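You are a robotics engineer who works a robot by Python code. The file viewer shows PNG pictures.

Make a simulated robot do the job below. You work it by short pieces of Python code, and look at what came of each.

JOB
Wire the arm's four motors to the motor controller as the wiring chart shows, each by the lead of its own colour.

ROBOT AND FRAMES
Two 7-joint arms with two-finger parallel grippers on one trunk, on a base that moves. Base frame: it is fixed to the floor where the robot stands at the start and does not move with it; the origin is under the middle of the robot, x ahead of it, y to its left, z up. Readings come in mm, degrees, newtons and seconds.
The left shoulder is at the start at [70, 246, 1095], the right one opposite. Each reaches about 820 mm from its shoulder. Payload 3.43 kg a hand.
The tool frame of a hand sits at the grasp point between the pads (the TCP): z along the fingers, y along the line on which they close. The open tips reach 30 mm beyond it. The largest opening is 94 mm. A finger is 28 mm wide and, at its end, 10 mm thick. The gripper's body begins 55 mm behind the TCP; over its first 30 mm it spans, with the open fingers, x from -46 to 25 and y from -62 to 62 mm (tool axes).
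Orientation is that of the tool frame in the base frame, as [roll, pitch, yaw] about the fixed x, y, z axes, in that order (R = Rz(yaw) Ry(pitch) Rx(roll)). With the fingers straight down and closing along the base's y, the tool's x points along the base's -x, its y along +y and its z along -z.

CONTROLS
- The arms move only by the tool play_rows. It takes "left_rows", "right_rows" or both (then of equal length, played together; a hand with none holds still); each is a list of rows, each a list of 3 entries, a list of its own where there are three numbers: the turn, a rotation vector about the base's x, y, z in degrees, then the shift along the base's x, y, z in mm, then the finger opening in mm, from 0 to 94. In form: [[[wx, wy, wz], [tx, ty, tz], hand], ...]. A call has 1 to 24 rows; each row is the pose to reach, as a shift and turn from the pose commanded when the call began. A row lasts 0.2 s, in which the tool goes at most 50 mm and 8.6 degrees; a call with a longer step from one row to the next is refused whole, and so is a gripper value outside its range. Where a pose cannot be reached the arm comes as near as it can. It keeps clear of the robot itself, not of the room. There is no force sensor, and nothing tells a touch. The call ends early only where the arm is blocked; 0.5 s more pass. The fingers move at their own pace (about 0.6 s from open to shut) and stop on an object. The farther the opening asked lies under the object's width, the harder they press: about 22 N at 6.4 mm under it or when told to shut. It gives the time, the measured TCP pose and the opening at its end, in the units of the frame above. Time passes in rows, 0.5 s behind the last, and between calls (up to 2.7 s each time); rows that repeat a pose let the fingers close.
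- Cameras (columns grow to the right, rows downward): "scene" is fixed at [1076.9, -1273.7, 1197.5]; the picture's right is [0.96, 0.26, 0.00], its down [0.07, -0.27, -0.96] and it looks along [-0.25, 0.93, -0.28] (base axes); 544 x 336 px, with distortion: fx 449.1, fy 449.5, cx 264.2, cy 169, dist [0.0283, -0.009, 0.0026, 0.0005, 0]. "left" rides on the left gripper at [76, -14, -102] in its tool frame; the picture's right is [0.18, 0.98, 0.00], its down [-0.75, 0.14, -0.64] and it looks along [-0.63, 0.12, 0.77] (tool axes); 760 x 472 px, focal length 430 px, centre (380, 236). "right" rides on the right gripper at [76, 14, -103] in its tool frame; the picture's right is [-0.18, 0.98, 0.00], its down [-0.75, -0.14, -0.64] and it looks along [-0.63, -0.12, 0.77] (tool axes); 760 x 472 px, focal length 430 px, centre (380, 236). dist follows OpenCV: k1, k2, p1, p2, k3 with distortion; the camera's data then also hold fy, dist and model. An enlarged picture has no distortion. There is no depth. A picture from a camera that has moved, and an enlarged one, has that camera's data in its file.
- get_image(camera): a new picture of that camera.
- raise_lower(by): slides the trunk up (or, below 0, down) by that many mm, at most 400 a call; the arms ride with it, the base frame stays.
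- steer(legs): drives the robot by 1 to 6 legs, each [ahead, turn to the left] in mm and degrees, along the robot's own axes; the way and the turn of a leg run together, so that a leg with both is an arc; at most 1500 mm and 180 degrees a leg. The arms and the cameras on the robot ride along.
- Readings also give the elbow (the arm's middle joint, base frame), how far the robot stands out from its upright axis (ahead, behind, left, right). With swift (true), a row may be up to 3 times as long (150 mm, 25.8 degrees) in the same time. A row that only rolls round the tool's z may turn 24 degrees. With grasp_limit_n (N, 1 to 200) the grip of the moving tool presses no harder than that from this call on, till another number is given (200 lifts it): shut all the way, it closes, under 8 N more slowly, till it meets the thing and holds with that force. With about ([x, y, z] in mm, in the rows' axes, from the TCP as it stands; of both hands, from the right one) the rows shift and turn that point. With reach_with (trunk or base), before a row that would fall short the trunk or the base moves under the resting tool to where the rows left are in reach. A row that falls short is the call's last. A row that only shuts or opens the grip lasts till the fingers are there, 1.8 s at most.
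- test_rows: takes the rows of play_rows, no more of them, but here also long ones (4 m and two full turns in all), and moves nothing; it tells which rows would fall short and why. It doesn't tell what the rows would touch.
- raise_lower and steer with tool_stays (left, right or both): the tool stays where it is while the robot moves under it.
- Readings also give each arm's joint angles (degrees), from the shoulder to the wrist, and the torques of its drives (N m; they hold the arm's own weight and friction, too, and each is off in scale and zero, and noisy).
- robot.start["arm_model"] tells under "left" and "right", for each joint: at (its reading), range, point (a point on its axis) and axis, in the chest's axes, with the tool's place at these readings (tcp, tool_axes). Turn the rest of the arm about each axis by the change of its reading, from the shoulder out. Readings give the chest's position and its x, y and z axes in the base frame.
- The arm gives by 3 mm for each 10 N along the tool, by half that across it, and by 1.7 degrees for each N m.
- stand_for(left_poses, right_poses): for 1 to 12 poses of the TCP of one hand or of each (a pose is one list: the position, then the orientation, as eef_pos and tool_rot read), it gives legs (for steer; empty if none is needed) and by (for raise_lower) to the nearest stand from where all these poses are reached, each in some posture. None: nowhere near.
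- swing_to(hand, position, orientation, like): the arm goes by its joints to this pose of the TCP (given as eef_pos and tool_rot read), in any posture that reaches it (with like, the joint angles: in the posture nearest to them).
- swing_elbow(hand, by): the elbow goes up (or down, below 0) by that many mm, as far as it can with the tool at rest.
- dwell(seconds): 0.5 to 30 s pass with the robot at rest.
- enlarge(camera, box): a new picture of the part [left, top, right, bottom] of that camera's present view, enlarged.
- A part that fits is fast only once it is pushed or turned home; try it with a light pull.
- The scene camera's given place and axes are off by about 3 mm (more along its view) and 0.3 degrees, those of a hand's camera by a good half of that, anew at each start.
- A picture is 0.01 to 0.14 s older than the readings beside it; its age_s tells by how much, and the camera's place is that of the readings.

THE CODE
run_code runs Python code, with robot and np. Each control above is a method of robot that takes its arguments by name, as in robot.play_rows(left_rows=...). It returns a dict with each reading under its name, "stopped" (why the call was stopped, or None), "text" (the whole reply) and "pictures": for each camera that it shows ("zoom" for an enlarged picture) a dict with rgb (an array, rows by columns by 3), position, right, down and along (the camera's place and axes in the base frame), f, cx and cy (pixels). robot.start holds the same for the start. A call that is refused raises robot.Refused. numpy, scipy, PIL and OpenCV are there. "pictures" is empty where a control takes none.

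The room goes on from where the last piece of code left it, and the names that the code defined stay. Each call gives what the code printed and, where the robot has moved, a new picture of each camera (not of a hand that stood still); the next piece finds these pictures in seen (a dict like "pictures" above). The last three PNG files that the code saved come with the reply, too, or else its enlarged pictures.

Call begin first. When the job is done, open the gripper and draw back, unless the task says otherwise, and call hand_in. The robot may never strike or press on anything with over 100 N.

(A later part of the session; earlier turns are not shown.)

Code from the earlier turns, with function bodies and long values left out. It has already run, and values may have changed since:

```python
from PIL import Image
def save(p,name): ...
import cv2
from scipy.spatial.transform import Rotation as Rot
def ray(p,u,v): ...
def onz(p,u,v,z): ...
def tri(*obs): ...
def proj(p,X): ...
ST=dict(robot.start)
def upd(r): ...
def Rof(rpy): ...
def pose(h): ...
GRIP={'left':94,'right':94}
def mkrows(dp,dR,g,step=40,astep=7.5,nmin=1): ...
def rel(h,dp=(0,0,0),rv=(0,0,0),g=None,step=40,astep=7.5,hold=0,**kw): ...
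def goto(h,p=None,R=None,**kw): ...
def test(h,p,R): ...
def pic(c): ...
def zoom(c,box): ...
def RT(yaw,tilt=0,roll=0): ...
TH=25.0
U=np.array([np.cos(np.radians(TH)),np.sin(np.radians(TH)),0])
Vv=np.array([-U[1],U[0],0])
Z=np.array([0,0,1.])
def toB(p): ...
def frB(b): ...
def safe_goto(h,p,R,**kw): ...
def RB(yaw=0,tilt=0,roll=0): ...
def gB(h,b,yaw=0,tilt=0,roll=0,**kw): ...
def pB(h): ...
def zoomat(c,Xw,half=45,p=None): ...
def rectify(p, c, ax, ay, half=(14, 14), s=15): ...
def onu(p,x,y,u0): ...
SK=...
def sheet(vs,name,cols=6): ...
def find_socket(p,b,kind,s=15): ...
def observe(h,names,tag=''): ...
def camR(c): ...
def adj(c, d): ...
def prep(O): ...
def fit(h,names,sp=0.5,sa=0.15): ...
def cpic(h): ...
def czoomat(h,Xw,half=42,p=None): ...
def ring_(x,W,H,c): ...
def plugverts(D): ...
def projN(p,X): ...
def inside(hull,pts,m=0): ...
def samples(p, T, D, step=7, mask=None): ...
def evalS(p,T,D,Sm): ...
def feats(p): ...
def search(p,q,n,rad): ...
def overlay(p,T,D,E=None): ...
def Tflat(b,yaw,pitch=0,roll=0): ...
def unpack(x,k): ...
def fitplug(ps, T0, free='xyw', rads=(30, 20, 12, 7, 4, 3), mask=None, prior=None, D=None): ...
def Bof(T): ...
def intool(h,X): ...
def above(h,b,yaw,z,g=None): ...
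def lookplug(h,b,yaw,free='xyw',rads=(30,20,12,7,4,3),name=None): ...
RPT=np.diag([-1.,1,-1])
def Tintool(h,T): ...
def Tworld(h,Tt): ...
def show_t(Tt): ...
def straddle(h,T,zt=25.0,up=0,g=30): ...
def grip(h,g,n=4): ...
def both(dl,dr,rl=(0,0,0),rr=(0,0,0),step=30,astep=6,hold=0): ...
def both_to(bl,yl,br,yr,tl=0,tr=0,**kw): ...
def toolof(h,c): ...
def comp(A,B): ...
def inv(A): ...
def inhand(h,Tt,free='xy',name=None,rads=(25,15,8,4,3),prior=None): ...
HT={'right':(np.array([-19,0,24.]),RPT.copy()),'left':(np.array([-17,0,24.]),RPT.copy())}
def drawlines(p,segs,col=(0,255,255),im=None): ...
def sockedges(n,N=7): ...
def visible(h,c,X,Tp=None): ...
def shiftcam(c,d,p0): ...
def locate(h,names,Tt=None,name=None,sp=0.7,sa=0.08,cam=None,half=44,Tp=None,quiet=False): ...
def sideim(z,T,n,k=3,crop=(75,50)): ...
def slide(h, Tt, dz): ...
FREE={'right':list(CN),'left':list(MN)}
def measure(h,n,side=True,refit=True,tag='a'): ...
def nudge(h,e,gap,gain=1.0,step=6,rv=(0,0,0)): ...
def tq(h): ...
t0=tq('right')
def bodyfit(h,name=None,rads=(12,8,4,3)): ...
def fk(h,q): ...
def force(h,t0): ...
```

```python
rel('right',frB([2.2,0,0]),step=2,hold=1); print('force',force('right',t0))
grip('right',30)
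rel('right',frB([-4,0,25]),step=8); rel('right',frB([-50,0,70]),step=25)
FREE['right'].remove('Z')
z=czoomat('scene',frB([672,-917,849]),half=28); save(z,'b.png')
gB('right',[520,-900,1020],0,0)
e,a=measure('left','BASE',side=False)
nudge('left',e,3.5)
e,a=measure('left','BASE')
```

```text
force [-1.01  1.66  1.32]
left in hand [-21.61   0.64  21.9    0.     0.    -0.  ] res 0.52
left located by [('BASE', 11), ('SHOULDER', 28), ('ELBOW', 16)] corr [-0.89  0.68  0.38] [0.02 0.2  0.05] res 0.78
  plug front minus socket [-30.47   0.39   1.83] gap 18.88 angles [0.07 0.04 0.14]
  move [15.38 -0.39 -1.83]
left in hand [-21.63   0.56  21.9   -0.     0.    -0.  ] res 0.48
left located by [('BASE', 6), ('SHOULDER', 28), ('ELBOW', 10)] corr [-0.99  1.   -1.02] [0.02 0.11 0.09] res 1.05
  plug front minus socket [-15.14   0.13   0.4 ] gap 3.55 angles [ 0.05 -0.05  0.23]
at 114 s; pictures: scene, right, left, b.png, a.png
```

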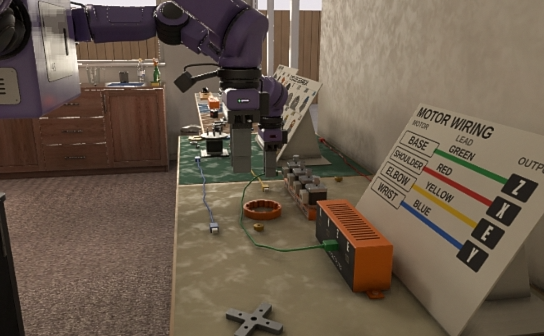

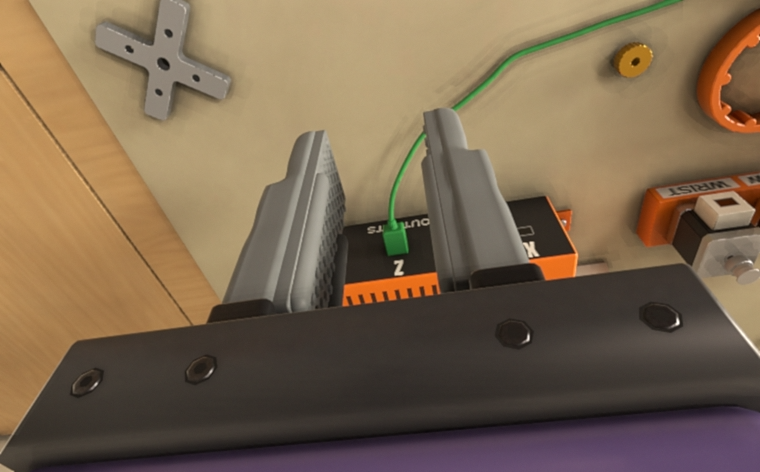

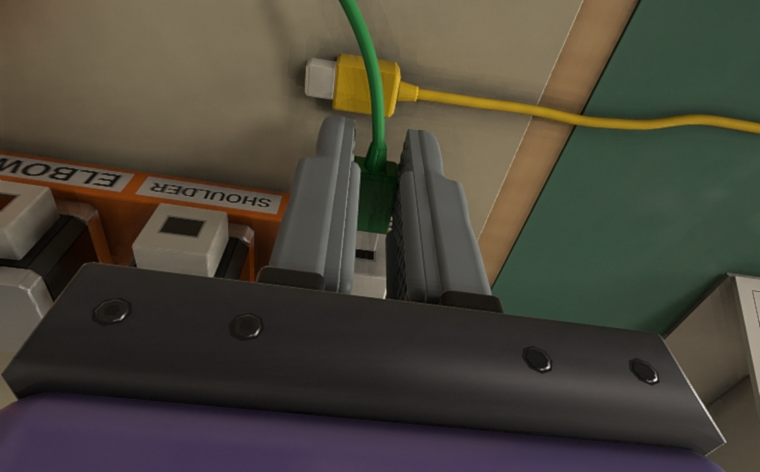

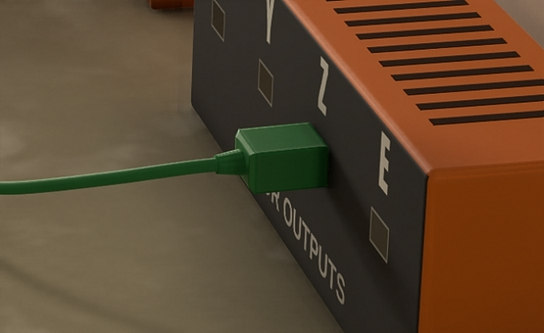

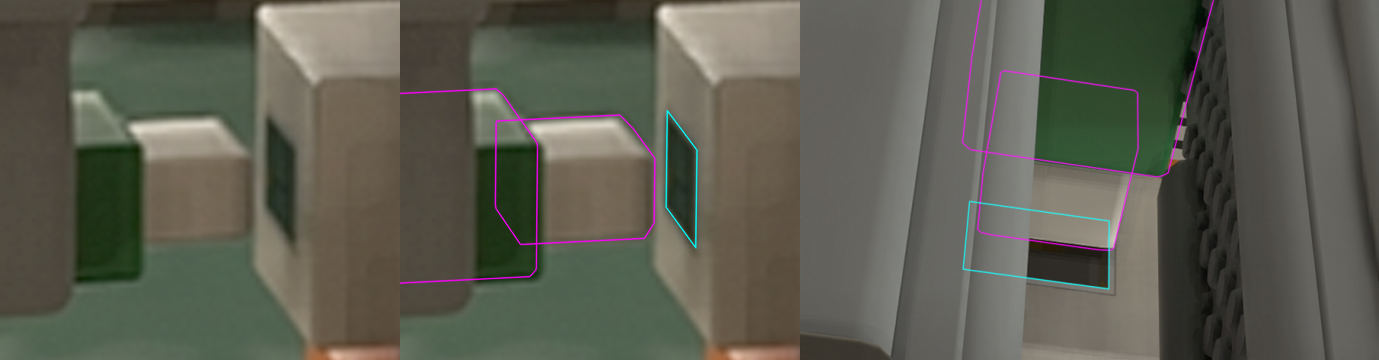

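```python
HT['left']=slide('left',HT['left'],0.2); e[2]-=0.2
nudge('left',e,1.0)
e,a=measure('left','BASE',side=False,refit=False)
t0=tq('left')
if abs(e[1])<0.6 and abs(e[2])<0.6:
    rel('left',frB([7,-e[1]*.7,-e[2]*.7]),step=2,hold=1); print('force',force('left',t0))
    bodyfit('left')
e,a=measure('left','BASE',refit=False)
```

```text
move [ 2.55 -0.13 -0.2 ]
left located by [('BASE', 5), ('SHOULDER', 28), ('ELBOW', 7)] corr [-1.18  0.05  0.33] [0.03 0.08 0.01] res 1.02
  plug front minus socket [-12.72  -0.42  -0.22] gap 1.13 angles [ 0.03 -0.15  0.18]
force [ 4.22 -0.02  0.29]
left slip along axis -0.04 res 0.25
left located by [('SHOULDER', 28), ('ELBOW', 4)] corr [-0.98  0.36 -0.  ] [-0.    0.04  0.03] res 1.08
  plug front minus socket [-7.52 -0.    0.08] gap -4.07 angles [0.   0.1  0.16]
at 116 s; pictures: scene, left, a.png
```

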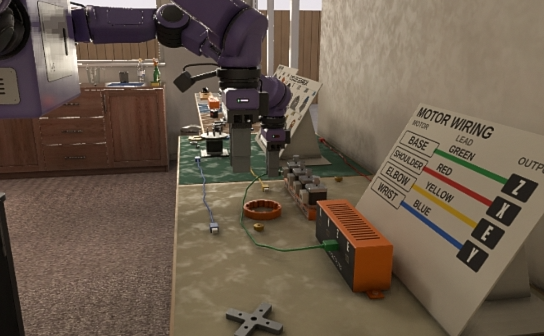

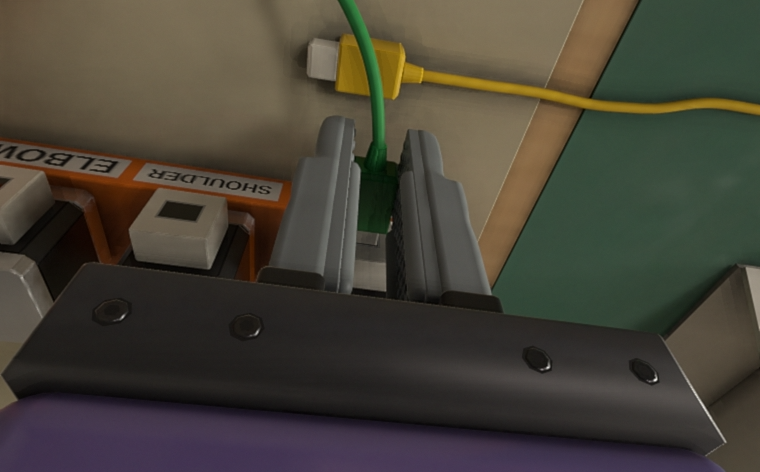

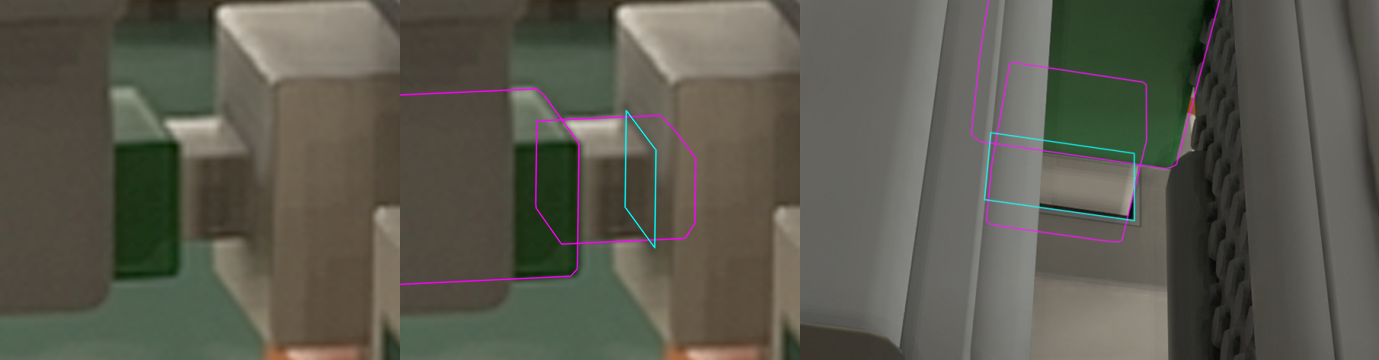

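```python
def depth(h,n):
    c,d,p0=locate(h,FREE[h],HT[h],quiet=True); T=comp(toolof(h,c),HT[h]); return Bof(T)[:3]-SK[n]
def home(h,n,t0,first=8,fmax=18.5):
    rel(h,frB([first,0,0]),step=2,hold=1); F=force(h,t0); e=depth(h,n); print('force',F,'pos',e)
    for i in range(7):
        if F[0]>fmax: break
        rel(h,frB([2,0,0]),step=2,hold=1); F=force(h,t0); e=depth(h,n); print('force',F,'pos',e)
    bodyfit(h); return F,e
def pulltest(h,n,t0,F):
    rel(h,frB([-0.42*F[0],0,0]),step=3,hold=1); F=force(h,t0); print('unloaded',F,depth(h,n))
    b=0.38*(F[0]+4.5)
    rel(h,frB([-b,0,0]),step=2,hold=1); F=force(h,t0); print('pull',F,depth(h,n)); bodyfit(h)
    rel(h,frB([-0.45*F[0]+0.5,0,0]),step=2,hold=1); print('neutral',force(h,t0),depth(h,n))
F,e=home('left','BASE',t0)
e,a=measure('left','BASE',refit=False)
```

```text
force [ 9.34 -0.71 -0.88] pos [-2.    0.46  1.36]
force [ 9.74 -1.65 -0.89] pos [-1.02  0.35  1.34]
force [13.27 -2.76 -0.97] pos [-0.97  0.4   1.39]
force [17.62 -2.66 -2.04] pos [-0.97  0.52  1.6 ]
force [22.6  -3.18 -1.6 ] pos [-0.62  0.5   1.36]
left slip along axis 0.09 res 0.0
left located by [('SHOULDER', 28)] corr [-1.42  2.97  2.82] [-0.01  0.01 -0.01] res 0.36
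  plug front minus socket [-0.63  0.5   1.37] gap -10.96 angles [-0.29  1.08  0.29]
at 119 s; pictures: scene, left, a.png
```

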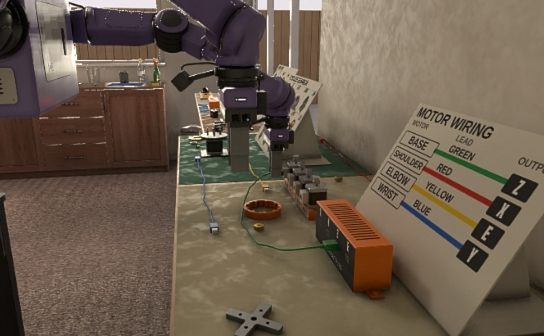

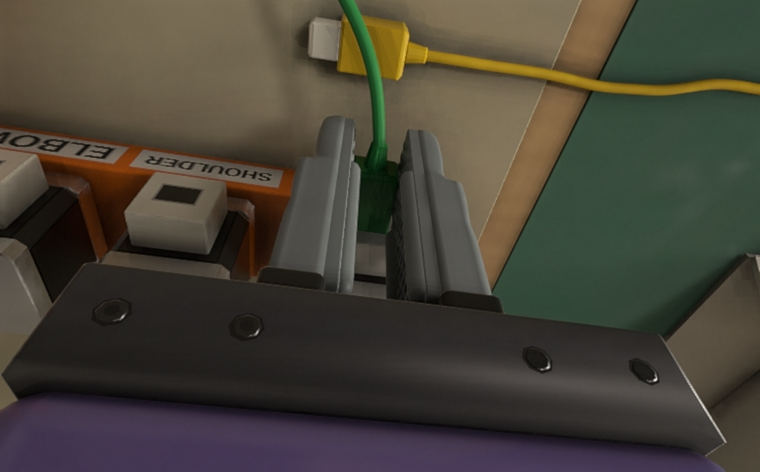

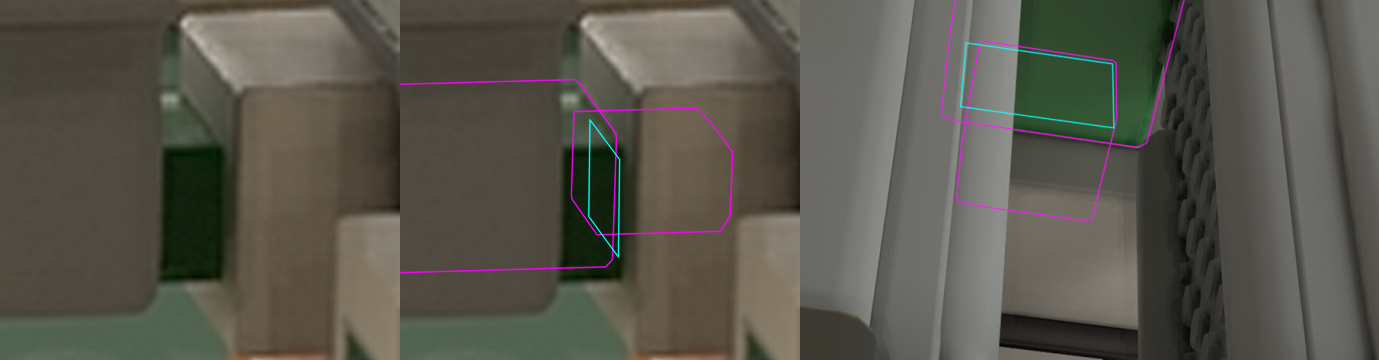

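```python
pulltest('left','BASE',t0,F)
grip('left',30)
rel('left',frB([-4,0,25]),step=8); rel('left',frB([-40,0,70]),step=25)
FREE['left'].remove('BASE')
z=czoomat('scene',frB([672,-461,849]),half=28); save(z,'b.png')
```

```text
unloaded [ 3.48 -1.04 -0.52] [-0.81  0.56  1.33]
pull [-3.62  1.74  0.55] [-1.05  0.61  1.35]
left slip along axis 0.16 res 0.0
neutral [-1.66  1.01  2.26] [-0.92  0.6   1.31]
at 125 s; pictures: scene, right, left, b.png
```

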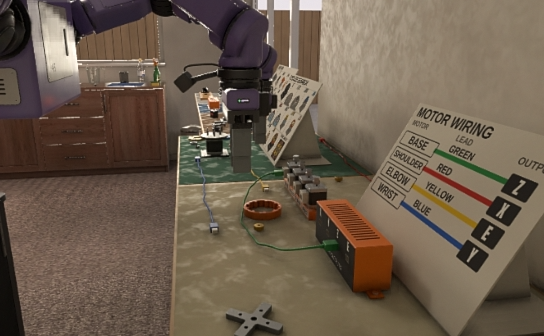

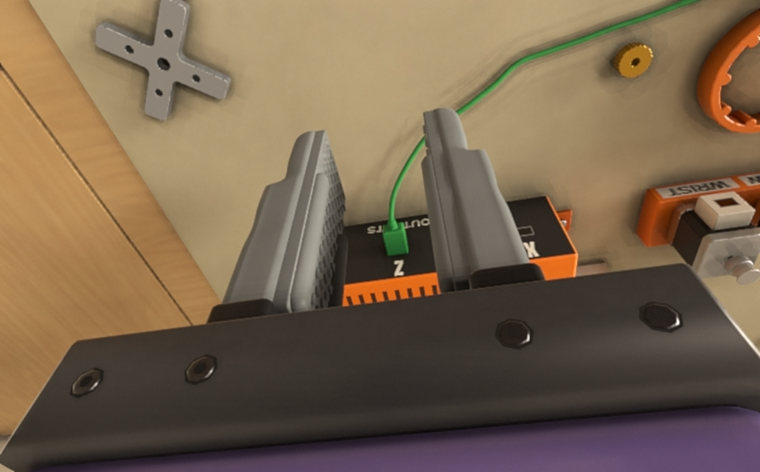

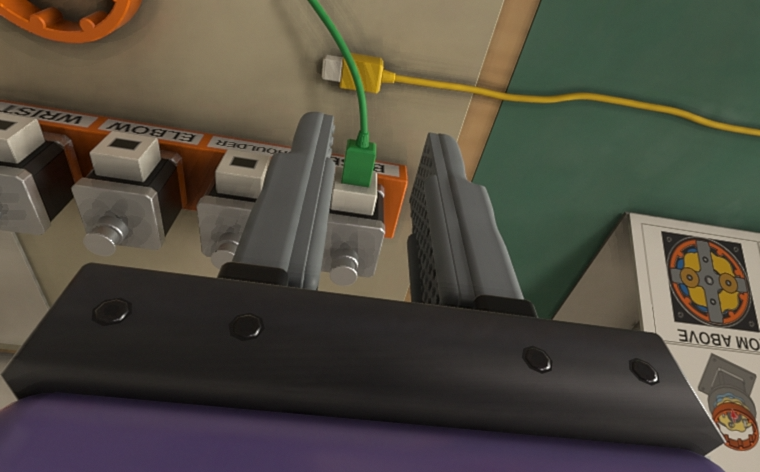

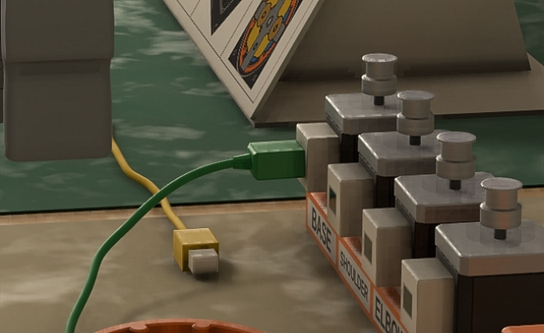

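```python
ZP=809.2; BACK=19.5
def seeplug(h,b,yaw,free='xyw',rads=(30,20,12,7,4,3),name=None,half=58):
    T0=Tflat(np.r_[b[:2],ZP],yaw); z=czoomat(h,T0[0]-T0[1][:,0]*7,half)
    T,m,ims=fitplug([z],T0,free,rads)
    if name: Image.fromarray(ims[0]).save(name)
    Tt=comp(inv(toolof(h,z)),T)
    print(h,'plug',Bof(T),'in tool',show_t(Tt),'res',round(m,2)); return T,toolof(h,z)
def straddle(h,T,tool,zt=23.2,up=0,g=30):
    Rt=Rot.from_matrix(T[1]@RPT.T); p=T[0]-Rt.apply([-BACK,0.4,zt])+Z*up
    return rel(h,p-tool[0],(Rt*Rot.from_matrix(tool[1]).inv()).as_rotvec(degrees=True),g=g,step=12,hold=1)
def roughplug(h,color,near,rad=60):
    # colour blob of the body and the white nose, on a top view of the mat
    c=cpic(h); im,xs,ys=rectify(c,frB([near[0],near[1],ZP+5]),-Vv,-U,(rad,rad),4)
    return im
gB('left',[520,-350,1000],45,0)
gB('right',[490,-760,960],-50,0,g=40)
gB('right',[485,-700,890],-90,0)
c=cpic('right'); im,xs,ys=rectify(c,frB([485,-720,ZP+6]),-Vv,-U,(60,60),5)
im=im.copy()
for k in range(0,600,50): cv2.line(im,(k,0),(k,599),(255,255,255) if k==300 else (90,90,90),1); cv2.line(im,(0,k),(599,k),(255,255,255) if k==300 else (90,90,90),1)
Image.fromarray(im).save('a.png')
```

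```text
at 131 s; pictures: scene, right, left, a.png
```

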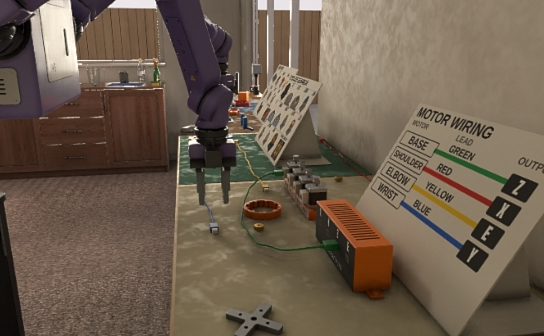

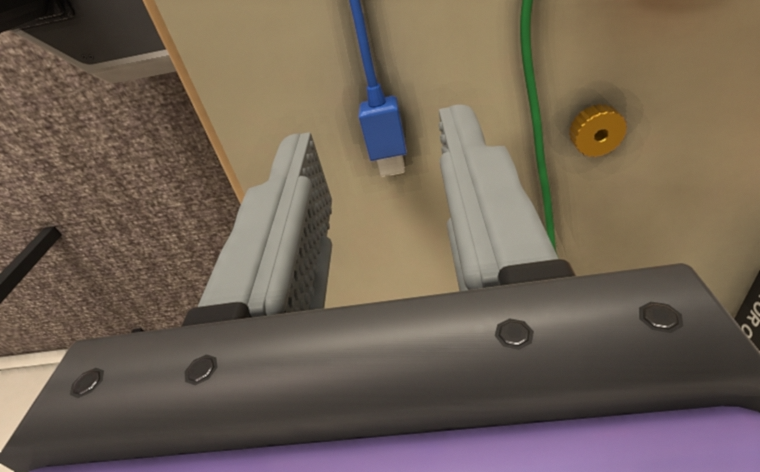

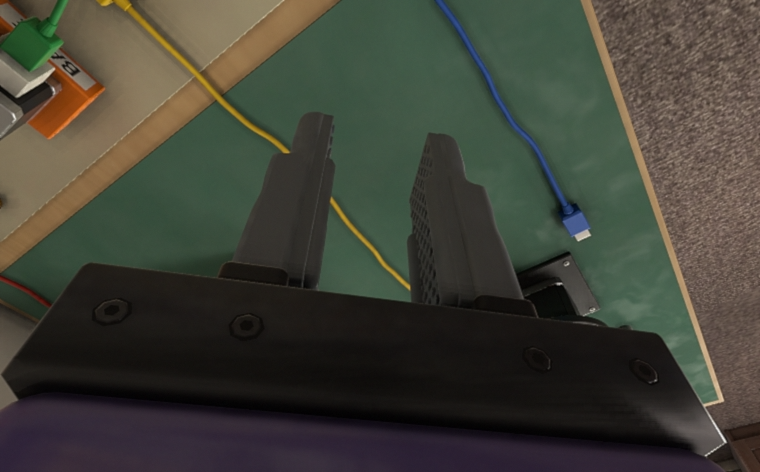

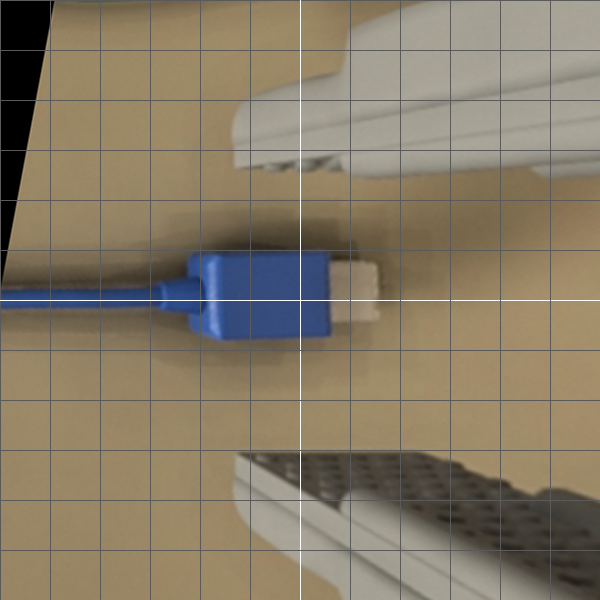

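```python
def descend(h,b,yaw,g=30,name='a.png'):
    T,tool=seeplug(h,b,yaw)
    straddle(h,T,tool,up=12,g=g); b=Bof(T)
    T,tool=seeplug(h,b,b[3],rads=(25,15,8,4,3))
    straddle(h,T,tool,g=g); b=Bof(T)
    T,tool=seeplug(h,b,b[3],rads=(25,15,8,4,3),name=name); print(pB(h))
    return T,tool
TR,tool=descend('right',[486,-726],-89)
z=czoomat('scene',TR[0],half=28); save(z,'b.png')
```

```text
right plug [ 486.18 -725.94  809.2   -88.47    0.      0.  ] in tool [-26.33  -1.15  81.03  -0.02  -0.18   1.49] res 0.52
right plug [ 485.52 -725.22  809.2   -88.06    0.      0.  ] in tool [-19.72   0.71  35.6   -0.12   0.27   0.18] res 0.51
right plug [ 486.37 -725.84  809.2   -87.99    0.      0.  ] in tool [-19.62   0.28  23.78  -0.17  -0.21   0.32] res 0.5
(array([ 483.36, -707.57,  832.9 ]), array([-88.5,  -0.2,   0.1]))
at 133 s; pictures: scene, right, a.png, b.png
```

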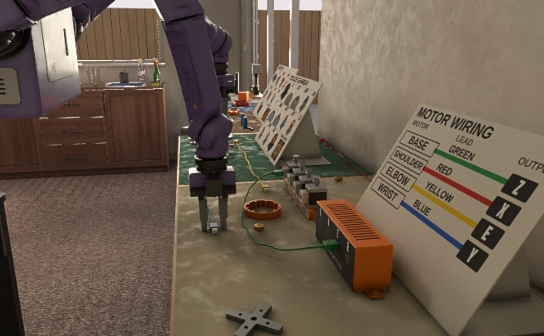

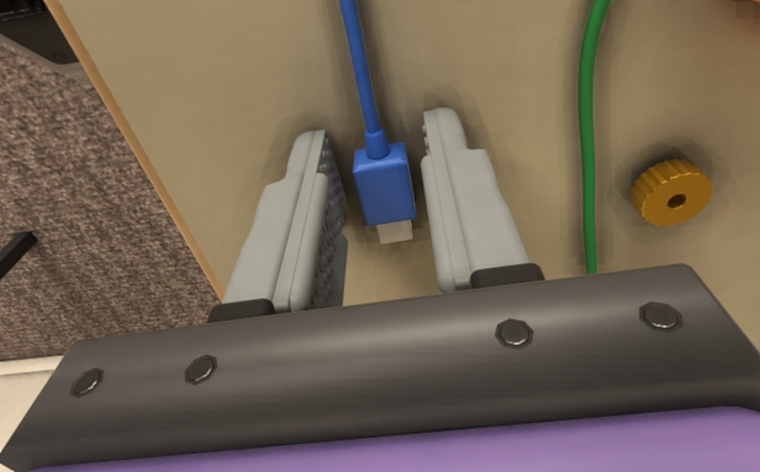

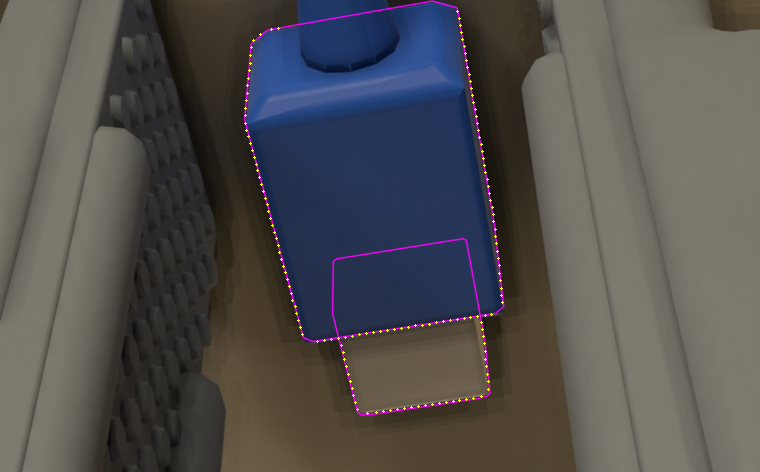

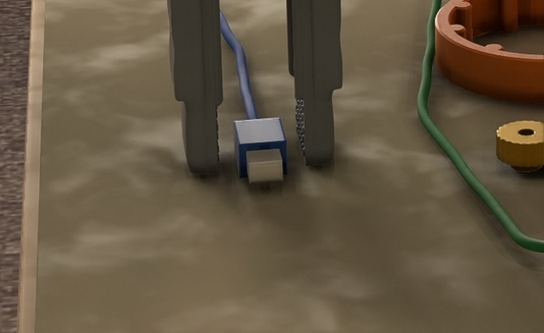

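```python
grip('right',0); print(ST['right_grip_width'])
rel('right',frB([0,0,12]),step=6)
HT['right']=inhand('right',(np.array([-19.3,0.3,23.3]),RPT.copy()),'xy',rads=(15,8,4,3))
rel('right',frB([0,-70,0]),step=10)
gB('left',[465,-215,900],90,0,g=40)
def topview(h,cb,rad=60,s=5,name='a.png',z=None):
    c=cpic(h); im,xs,ys=rectify(c,frB([cb[0],cb[1],ZP+6 if z is None else z]),-Vv,-U,(rad,rad),s); im=im.copy(); n=im.shape[0]; st=10 if rad<=80 else 50
    for k in range(n//2%(st*s),n,st*s):
        col=(255,255,255) if k==n//2 else (110,110,110); cv2.line(im,(k,0),(k,n-1),col,1); cv2.line(im,(0,k),(n-1,k),col,1)
    Image.fromarray(im).save(name)
topview('left',[465,-180])
```

```text
16.2
right in hand [-19.32   0.47  23.3    0.     0.     0.  ] res 0.46
at 140 s; pictures: scene, right, left, a.png
```

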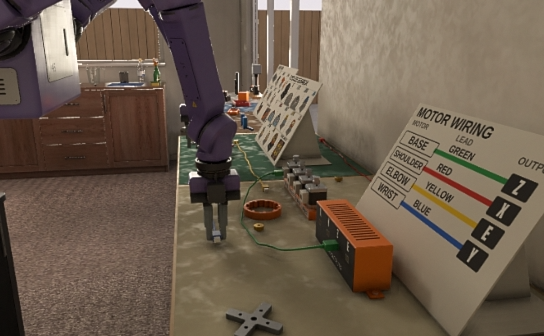

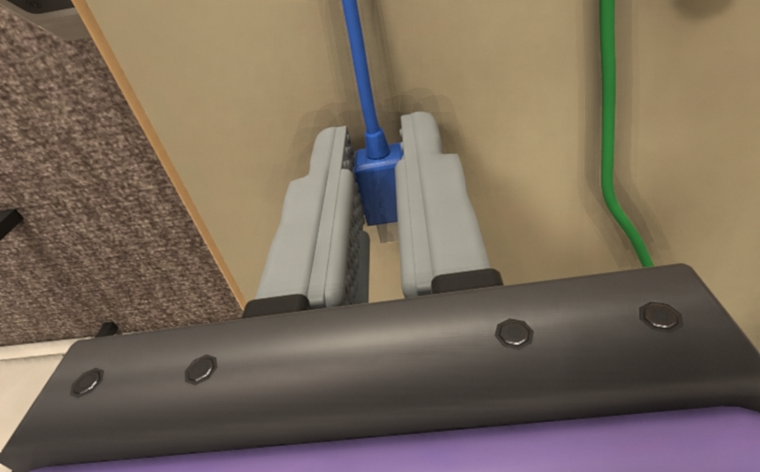

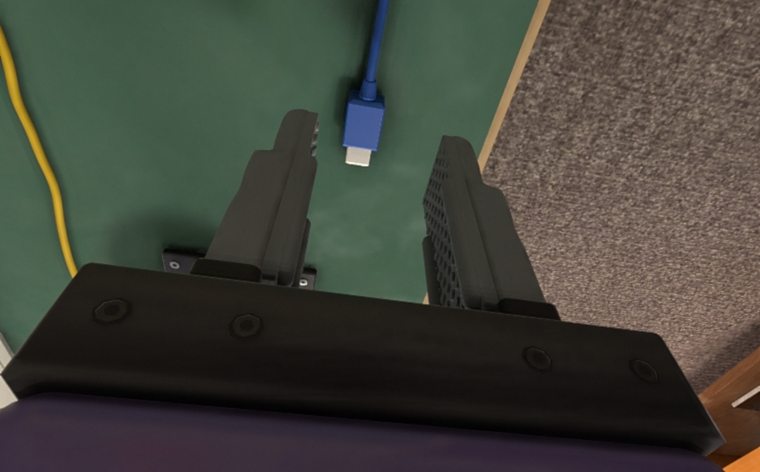

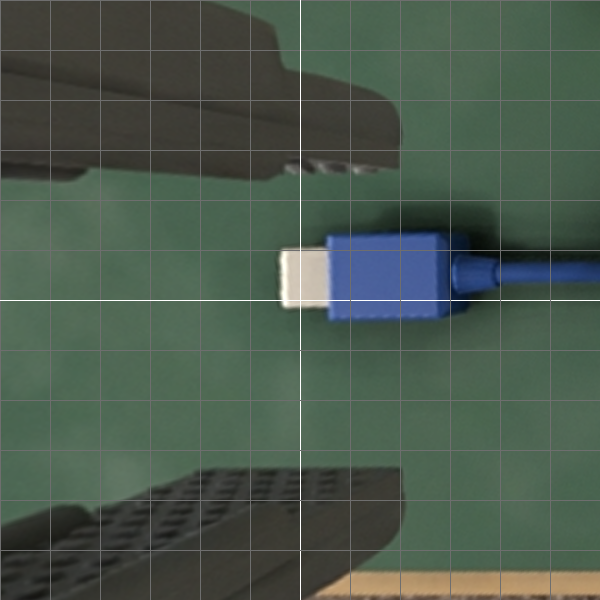

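```python
rel('right',frB([0,2,0]),step=5)
TL,tool=descend('left',[469.5,-185.5],91.5)
```

```text
left plug [ 469.47 -185.4   809.2    91.      0.      0.  ] in tool [-27.37  -2.28  91.68   0.28  -0.03   0.87] res 0.5
left plug [ 467.36 -184.86  809.2    91.42    0.      0.  ] in tool [-20.55   0.48  34.98  -0.02   0.05   0.14] res 0.92
left plug [ 469.46 -186.2   809.2    91.37    0.      0.  ] in tool [-18.99   0.34  23.36  -0.1   -0.03   0.24] res 0.97
(array([ 469.78, -205.71,  832.7 ]), array([91.1, -0. ,  0.1]))
at 143 s; pictures: scene, left, a.png
```

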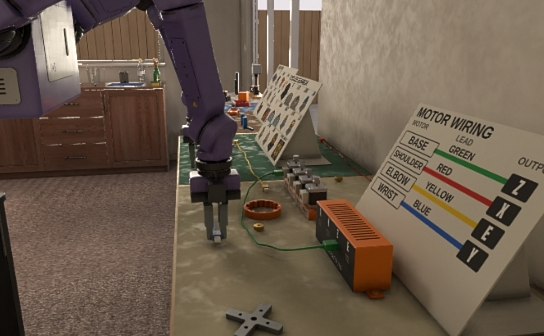

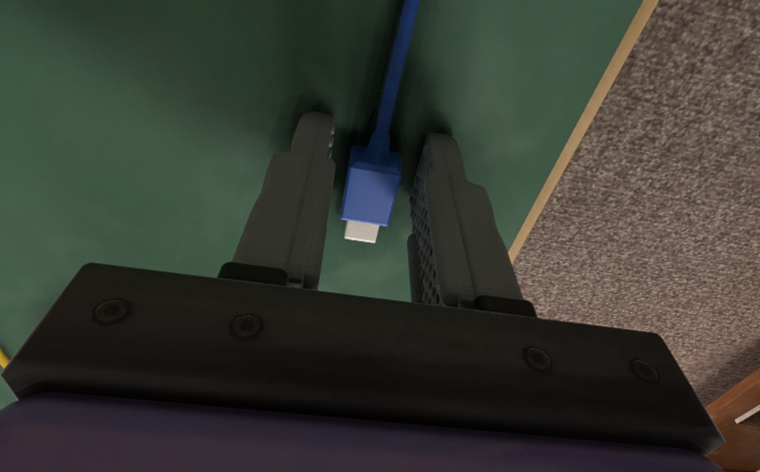

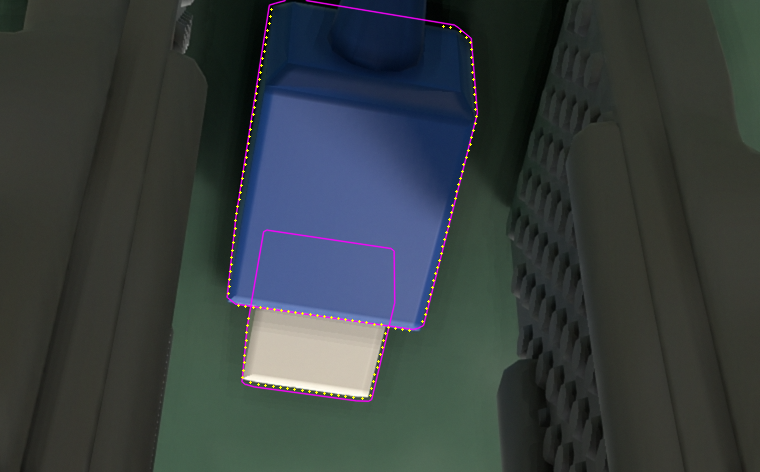

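```python
grip('left',0); print(ST['left_grip_width'])
rel('left',frB([0,-3,12]),step=6)
HT['left']=inhand('left',(np.array([-19.3,0.5,23.6]),RPT.copy()),'xy',rads=(15,8,4,3),name='a.png')
both_to([460,-330,980],70,[470,-780,980],-70,step=25)
both_to([480,-480,1050],20,[480,-830,1050],-20,step=25)
print(test('left',frB([680,-659.4,872]),RB(0,0)))
```

```text
15.9
left in hand [-19.57   0.76  23.6    0.     0.     0.  ] res 0.47
(array([ 459.25, -328.13,  978.4 ]), array([70.1, -0.1, -0.1])) (array([ 470.88, -779.76,  980.7 ]), array([-69.6,   0.4,  -0.3]))
(array([ 480.99, -480.27, 1049.8 ]), array([20.2,  0.2,  0.2])) (array([ 478.72, -829.2 , 1049.7 ]), array([-20.2,  -0.2,   0.4]))
left hand would fall short: row 5 (row 5: the arm would meet the robot's body; short by 44.0 mm and 3.0 degrees; no clear posture reaches the last pose from here; it does with the base 100.0 mm ahead and 0.0 to the left and the trunk moved by -150.0; with reach_with the robot looks for a place from which the rows are in reach)
at 150 s; pictures: scene, right, left, a.png
```

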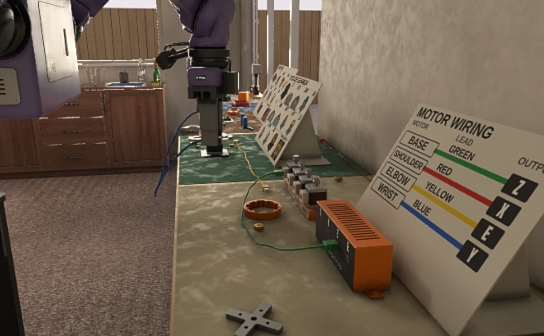

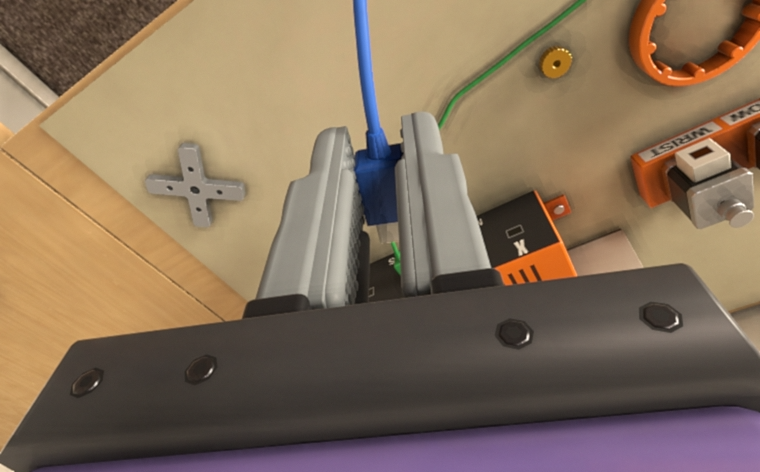

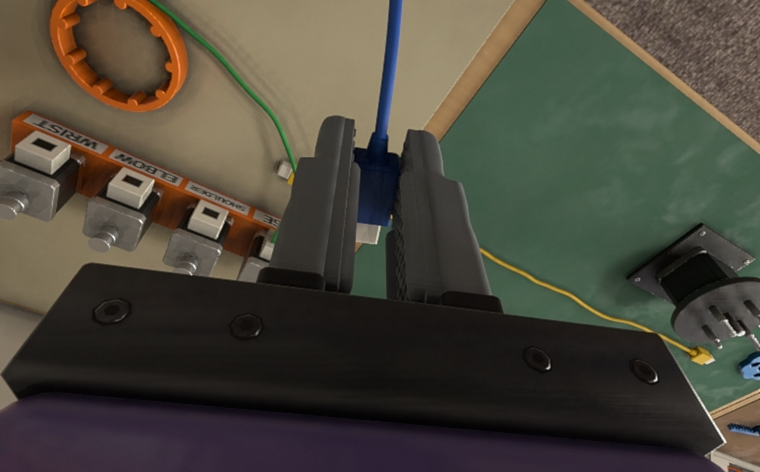

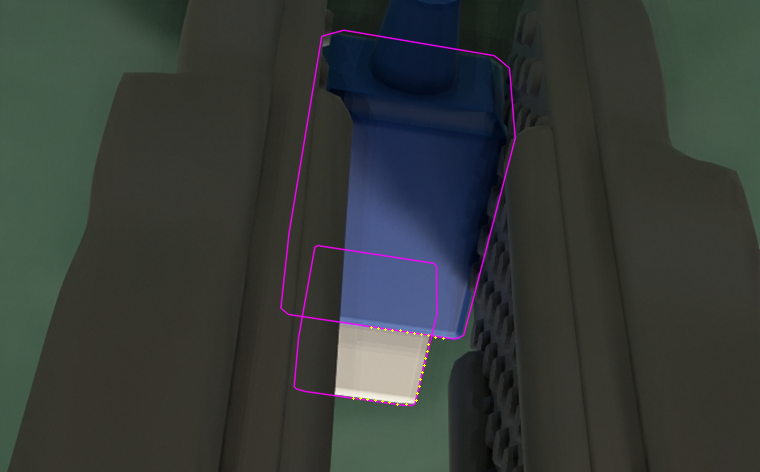

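```python
def baseB(): x,y,h=ST['robot x, y, heading']; return np.r_[toB([x,y,0])[:2],h-TH]
r=upd(robot.steer(legs=[[0,-14],[70,0]],tool_stays='both')); print(baseB(),pB('left'),pB('right'))
r=upd(robot.raise_lower(by=-80,tool_stays='both')); print(baseB(),pB('left'),pB('right'),ST['chest position'])
def test2(bl,yl,br,yr,tl=0,tr=0):
    rows={}
    for h,b,y,t in(('left',bl,yl,tl),('right',br,yr,tr)):
        p,R=pose(h); rv=(RB(y,t)*R.inv()).as_rotvec(degrees=True); dp=frB(b)-p
        rows[h+'_rows']=[[list(map(float,rv*(i+1)/8)),list(map(float,dp*(i+1)/8)),GRIP[h]] for i in range(8)]
    return robot.test_rows(**rows)['text']
print(test2([685,-659.4,872],0,[685,-864.6,872],0))
```

```text
[ 118.47 -591.38  -14.1 ] (array([ 480.54, -480.06, 1050.  ]), array([20.1, -0.1,  0.2])) (array([ 477.36, -828.57, 1049.3 ]), array([-20.1,  -0.1,   0.4]))
[ 118.38 -591.33  -14.1 ] (array([ 481.11, -479.78, 1050.3 ]), array([20.1, -0.2,  0.2])) (array([ 477.93, -828.29, 1049.4 ]), array([-20.1,  -0.2,   0.4])) [358.0, -490.1, 1144.1]
every row is in reach
at 156 s; pictures: scene
```

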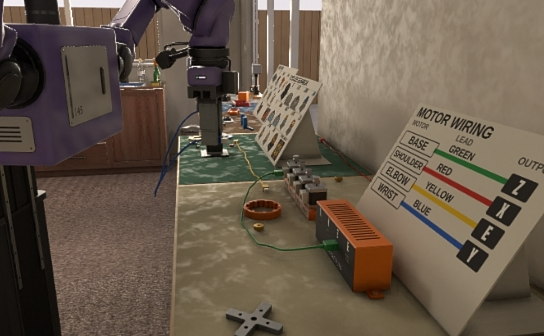

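```python
both_to([575,-659.4,1075],0,[575,-864.6,1075],0,step=20,hold=3)
z=zoom('scene',[130,110,350,275]); save(z,'a.png')
both_to([580,-659.4,1010],0,[580,-864.6,1010],0,step=15,hold=2)
z=zoom('scene',[130,110,350,275]); save(z,'b.png')
```

```text
(array([ 573.14, -659.84, 1075.1 ]), array([-0.1, -0.2, -0.1])) (array([ 574.49, -866.36, 1074.5 ]), array([-0.2, -0. ,  0. ]))
(array([ 581.3, -658.9, 1011.4]), array([-0.1,  0.4, -0.2])) (array([ 580.74, -862.88, 1011.7 ]), array([ 0.2,  0.2, -0. ]))
at 161 s; pictures: scene, right, left, a.png, b.png
```

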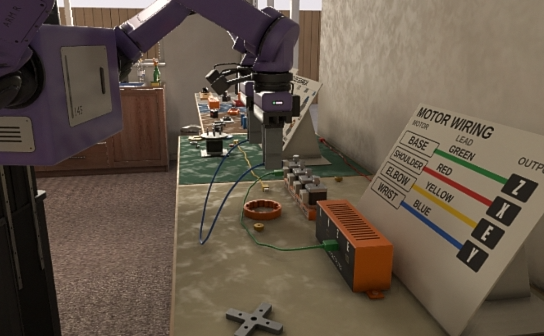

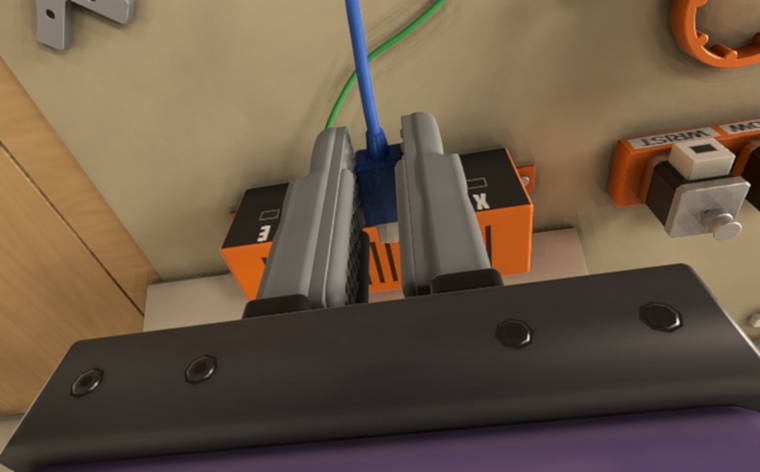

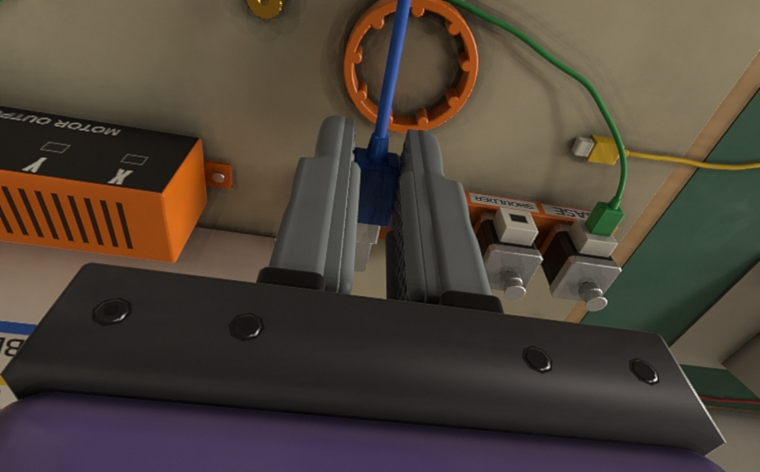

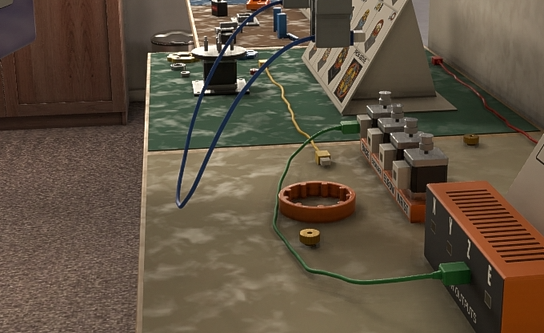

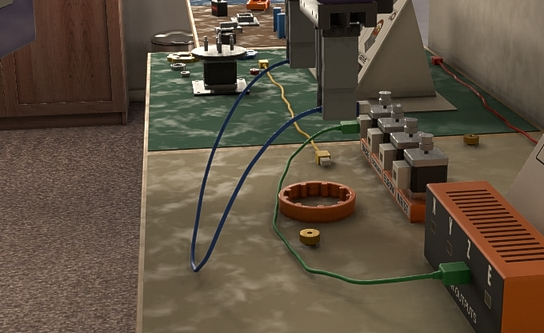

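```python
both_to([620,-659.4,940],0,[620,-864.6,940],0,step=15)
both_to([640,-659.4,873],0,[642,-864.6,872.5],0,step=10,hold=2)
z=zoom('scene',[130,130,350,295]); save(z,'c.png')
e,a=measure('right','Y',tag='a')
```

```text
(array([ 620.87, -659.7 ,  938.9 ]), array([-0. , -0.1,  0.1])) (array([ 619.32, -866.52,  938.7 ]), array([ 0.2,  0.1, -0. ]))
(array([ 638.18, -659.72,  872.5 ]), array([-0. , -0.1,  0.1])) (array([ 642.65, -864.27,  873.8 ]), array([-0.3, -0. , -0. ]))
right in hand [-19.31   0.23  23.3    0.     0.    -0.  ] res 0.17
right located by [('X', 28), ('Y', 13), ('E', 28)] corr [ 0.42  0.39 -1.  ] [0.14 0.04 0.01] res 0.14
  plug front minus socket [-27.44   1.42   1.82] gap 15.85 angles [-0.2   0.1  -0.12]
at 166 s; pictures: scene, right, left, c.png, a.png
```

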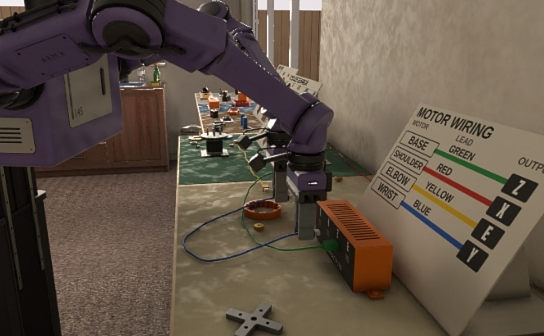

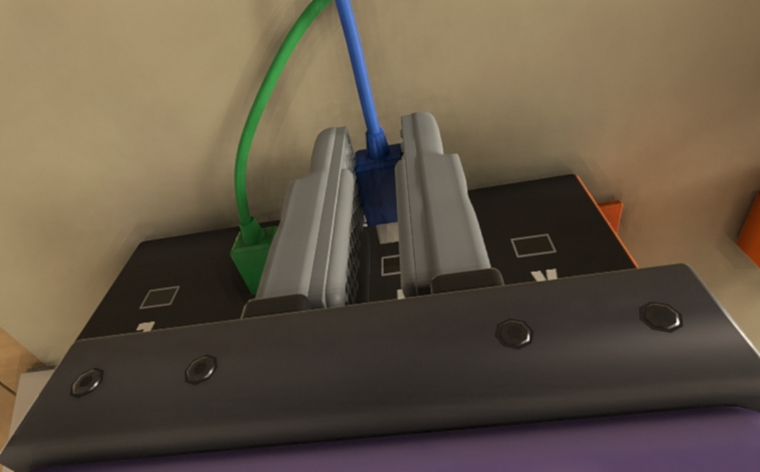

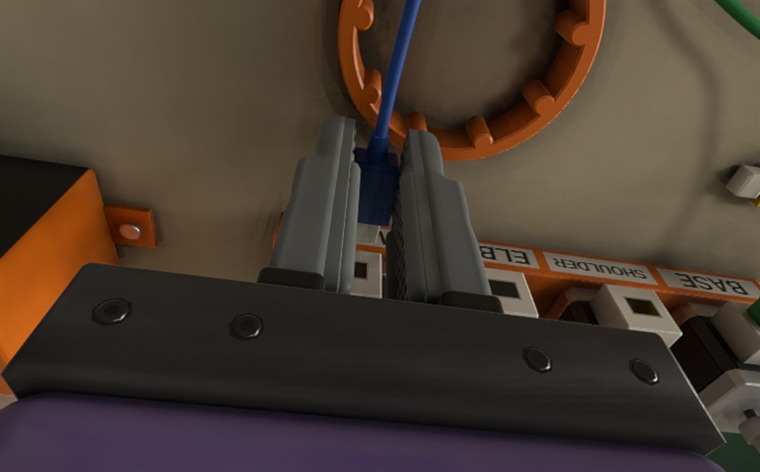

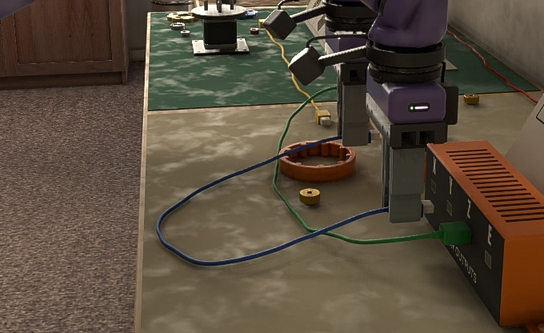

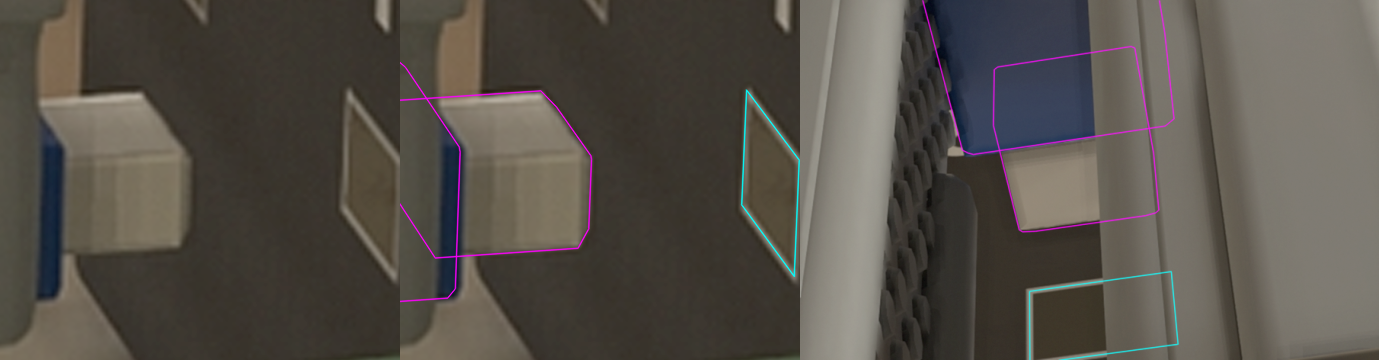

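```python
def approach(h,n,e,tag='a'):
    nudge(h,e,3.2); e,a=measure(h,n,side=False,refit=False)
    for i in range(4):
        nudge(h,e,1.3,gain=0.85); e,a=measure(h,n,side=False,refit=False)
        if abs(e[1])<0.5 and abs(e[2])<0.5: return e,True
    return e,False
def start_in(h,n,e,tag='a'):
    t0=tq(h); rel(h,frB([7,-e[1]*.6,-e[2]*.6]),step=2,hold=1); print('force',force(h,t0)); bodyfit(h)
    e,a=measure(h,n,refit=False,tag=tag); return t0,e
e,ok=approach('right','Y',e)
if ok: t0,e=start_in('right','Y',e)
```

```text
move [12.65 -1.42 -1.82]
right located by [('X', 28), ('Y', 6), ('E', 28)] corr [ 1.03  0.5  -0.57] [0.03 0.03 0.03] res 0.23
  plug front minus socket [-14.41  -0.07  -0.29] gap 2.81 angles [-0.19  0.07 -0.12]
  move [1.51 0.06 0.25]
right located by [('X', 28), ('Y', 5), ('E', 28)] corr [0.87 1.06 0.19] [-0.03 -0.    0.08] res 0.14
  plug front minus socket [-13.08  -0.28  -0.45] gap 1.49 angles [-0.19  0.01 -0.11]
force [ 3.66  1.11 -0.48]
right slip along axis -0.06 res 0.48
right located by [('X', 28), ('E', 28)] corr [ 0.35  1.07 -0.37] [0.   0.   0.06] res 0.01
  plug front minus socket [-7.38  0.27 -0.23] gap -4.21 angles [-0.27  0.33 -0.22]
at 169 s; pictures: scene, right, a.png
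```

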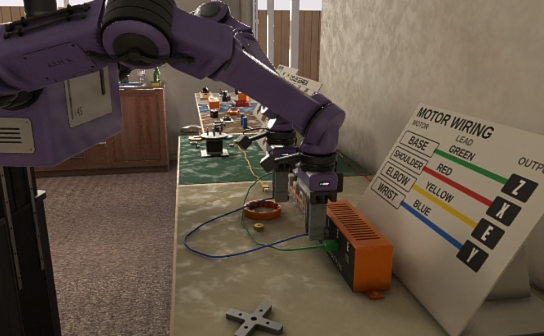

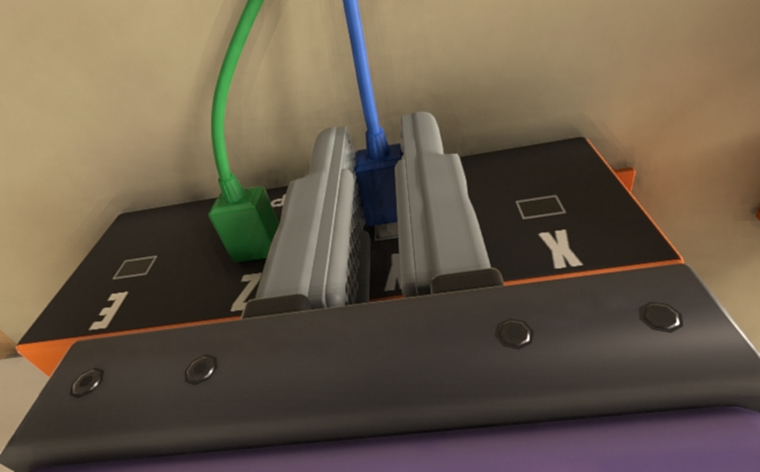

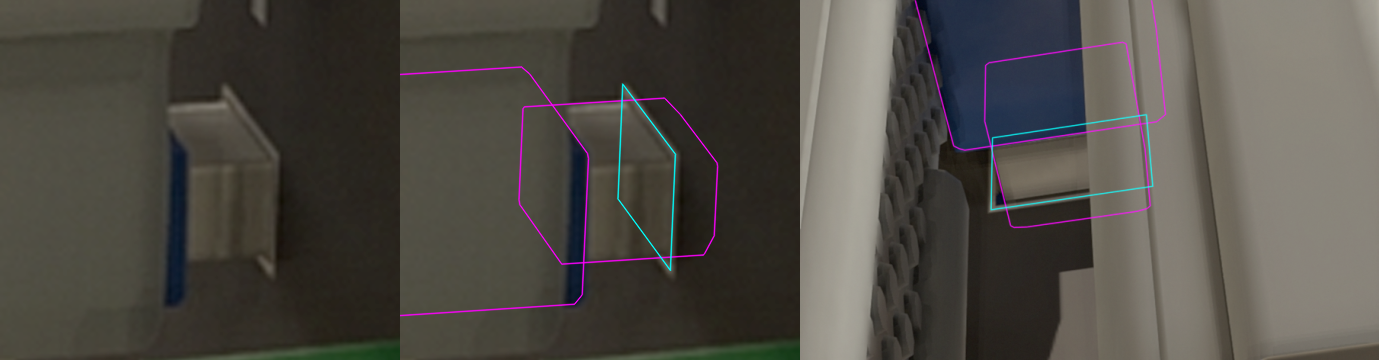

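```python
F,e=home('right','Y',t0,fmax=17.5)
if abs(e[0])<0.6:
    pulltest('right','Y',t0,F)
    grip('right',28)
    rel('right',frB([-3,0,25]),step=8); rel('right',frB([-40,-20,70]),step=25)
    FREE['right'].remove('Y')
    z=czoomat('scene',frB([672,-880,849]),half=28); save(z,'b.png')
    gB('right',[520,-920,1030],0,0)
    e,a=measure('left','WRIST',tag='a')
```

```text
force [9.7  0.44 0.77] pos [-1.6   0.24 -0.14]
force [ 9.77  0.85 -0.45] pos [-0.16  0.25 -0.15]
force [13.01  1.68 -0.44] pos [ 0.27  0.27 -0.19]
force [17.65  1.4   0.07] pos [ 0.28  0.24 -0.15]
right slip along axis -0.24 res 0.05
unloaded [4.03 0.14 1.02] [ 0.26  0.21 -0.14]
pull [-3.94  0.29  1.11] [ 0.22  0.21 -0.18]
right slip along axis -0.23 res 0.05
neutral [-3.68  0.46  0.73] [ 0.21  0.21 -0.18]
left in hand [-19.55   0.57  23.6    0.     0.    -0.  ] res 0.53
left located by [('SHOULDER', 28), ('ELBOW', 15), ('WRIST', 11)] corr [-0.22  0.28  0.63] [-0.07  0.02  0.04] res 0.81
  plug front minus socket [-29.08   1.04   0.16] gap 17.49 angles [-0.04  0.2   0.09]
at 179 s; pictures: scene, right, b.png, a.png
```

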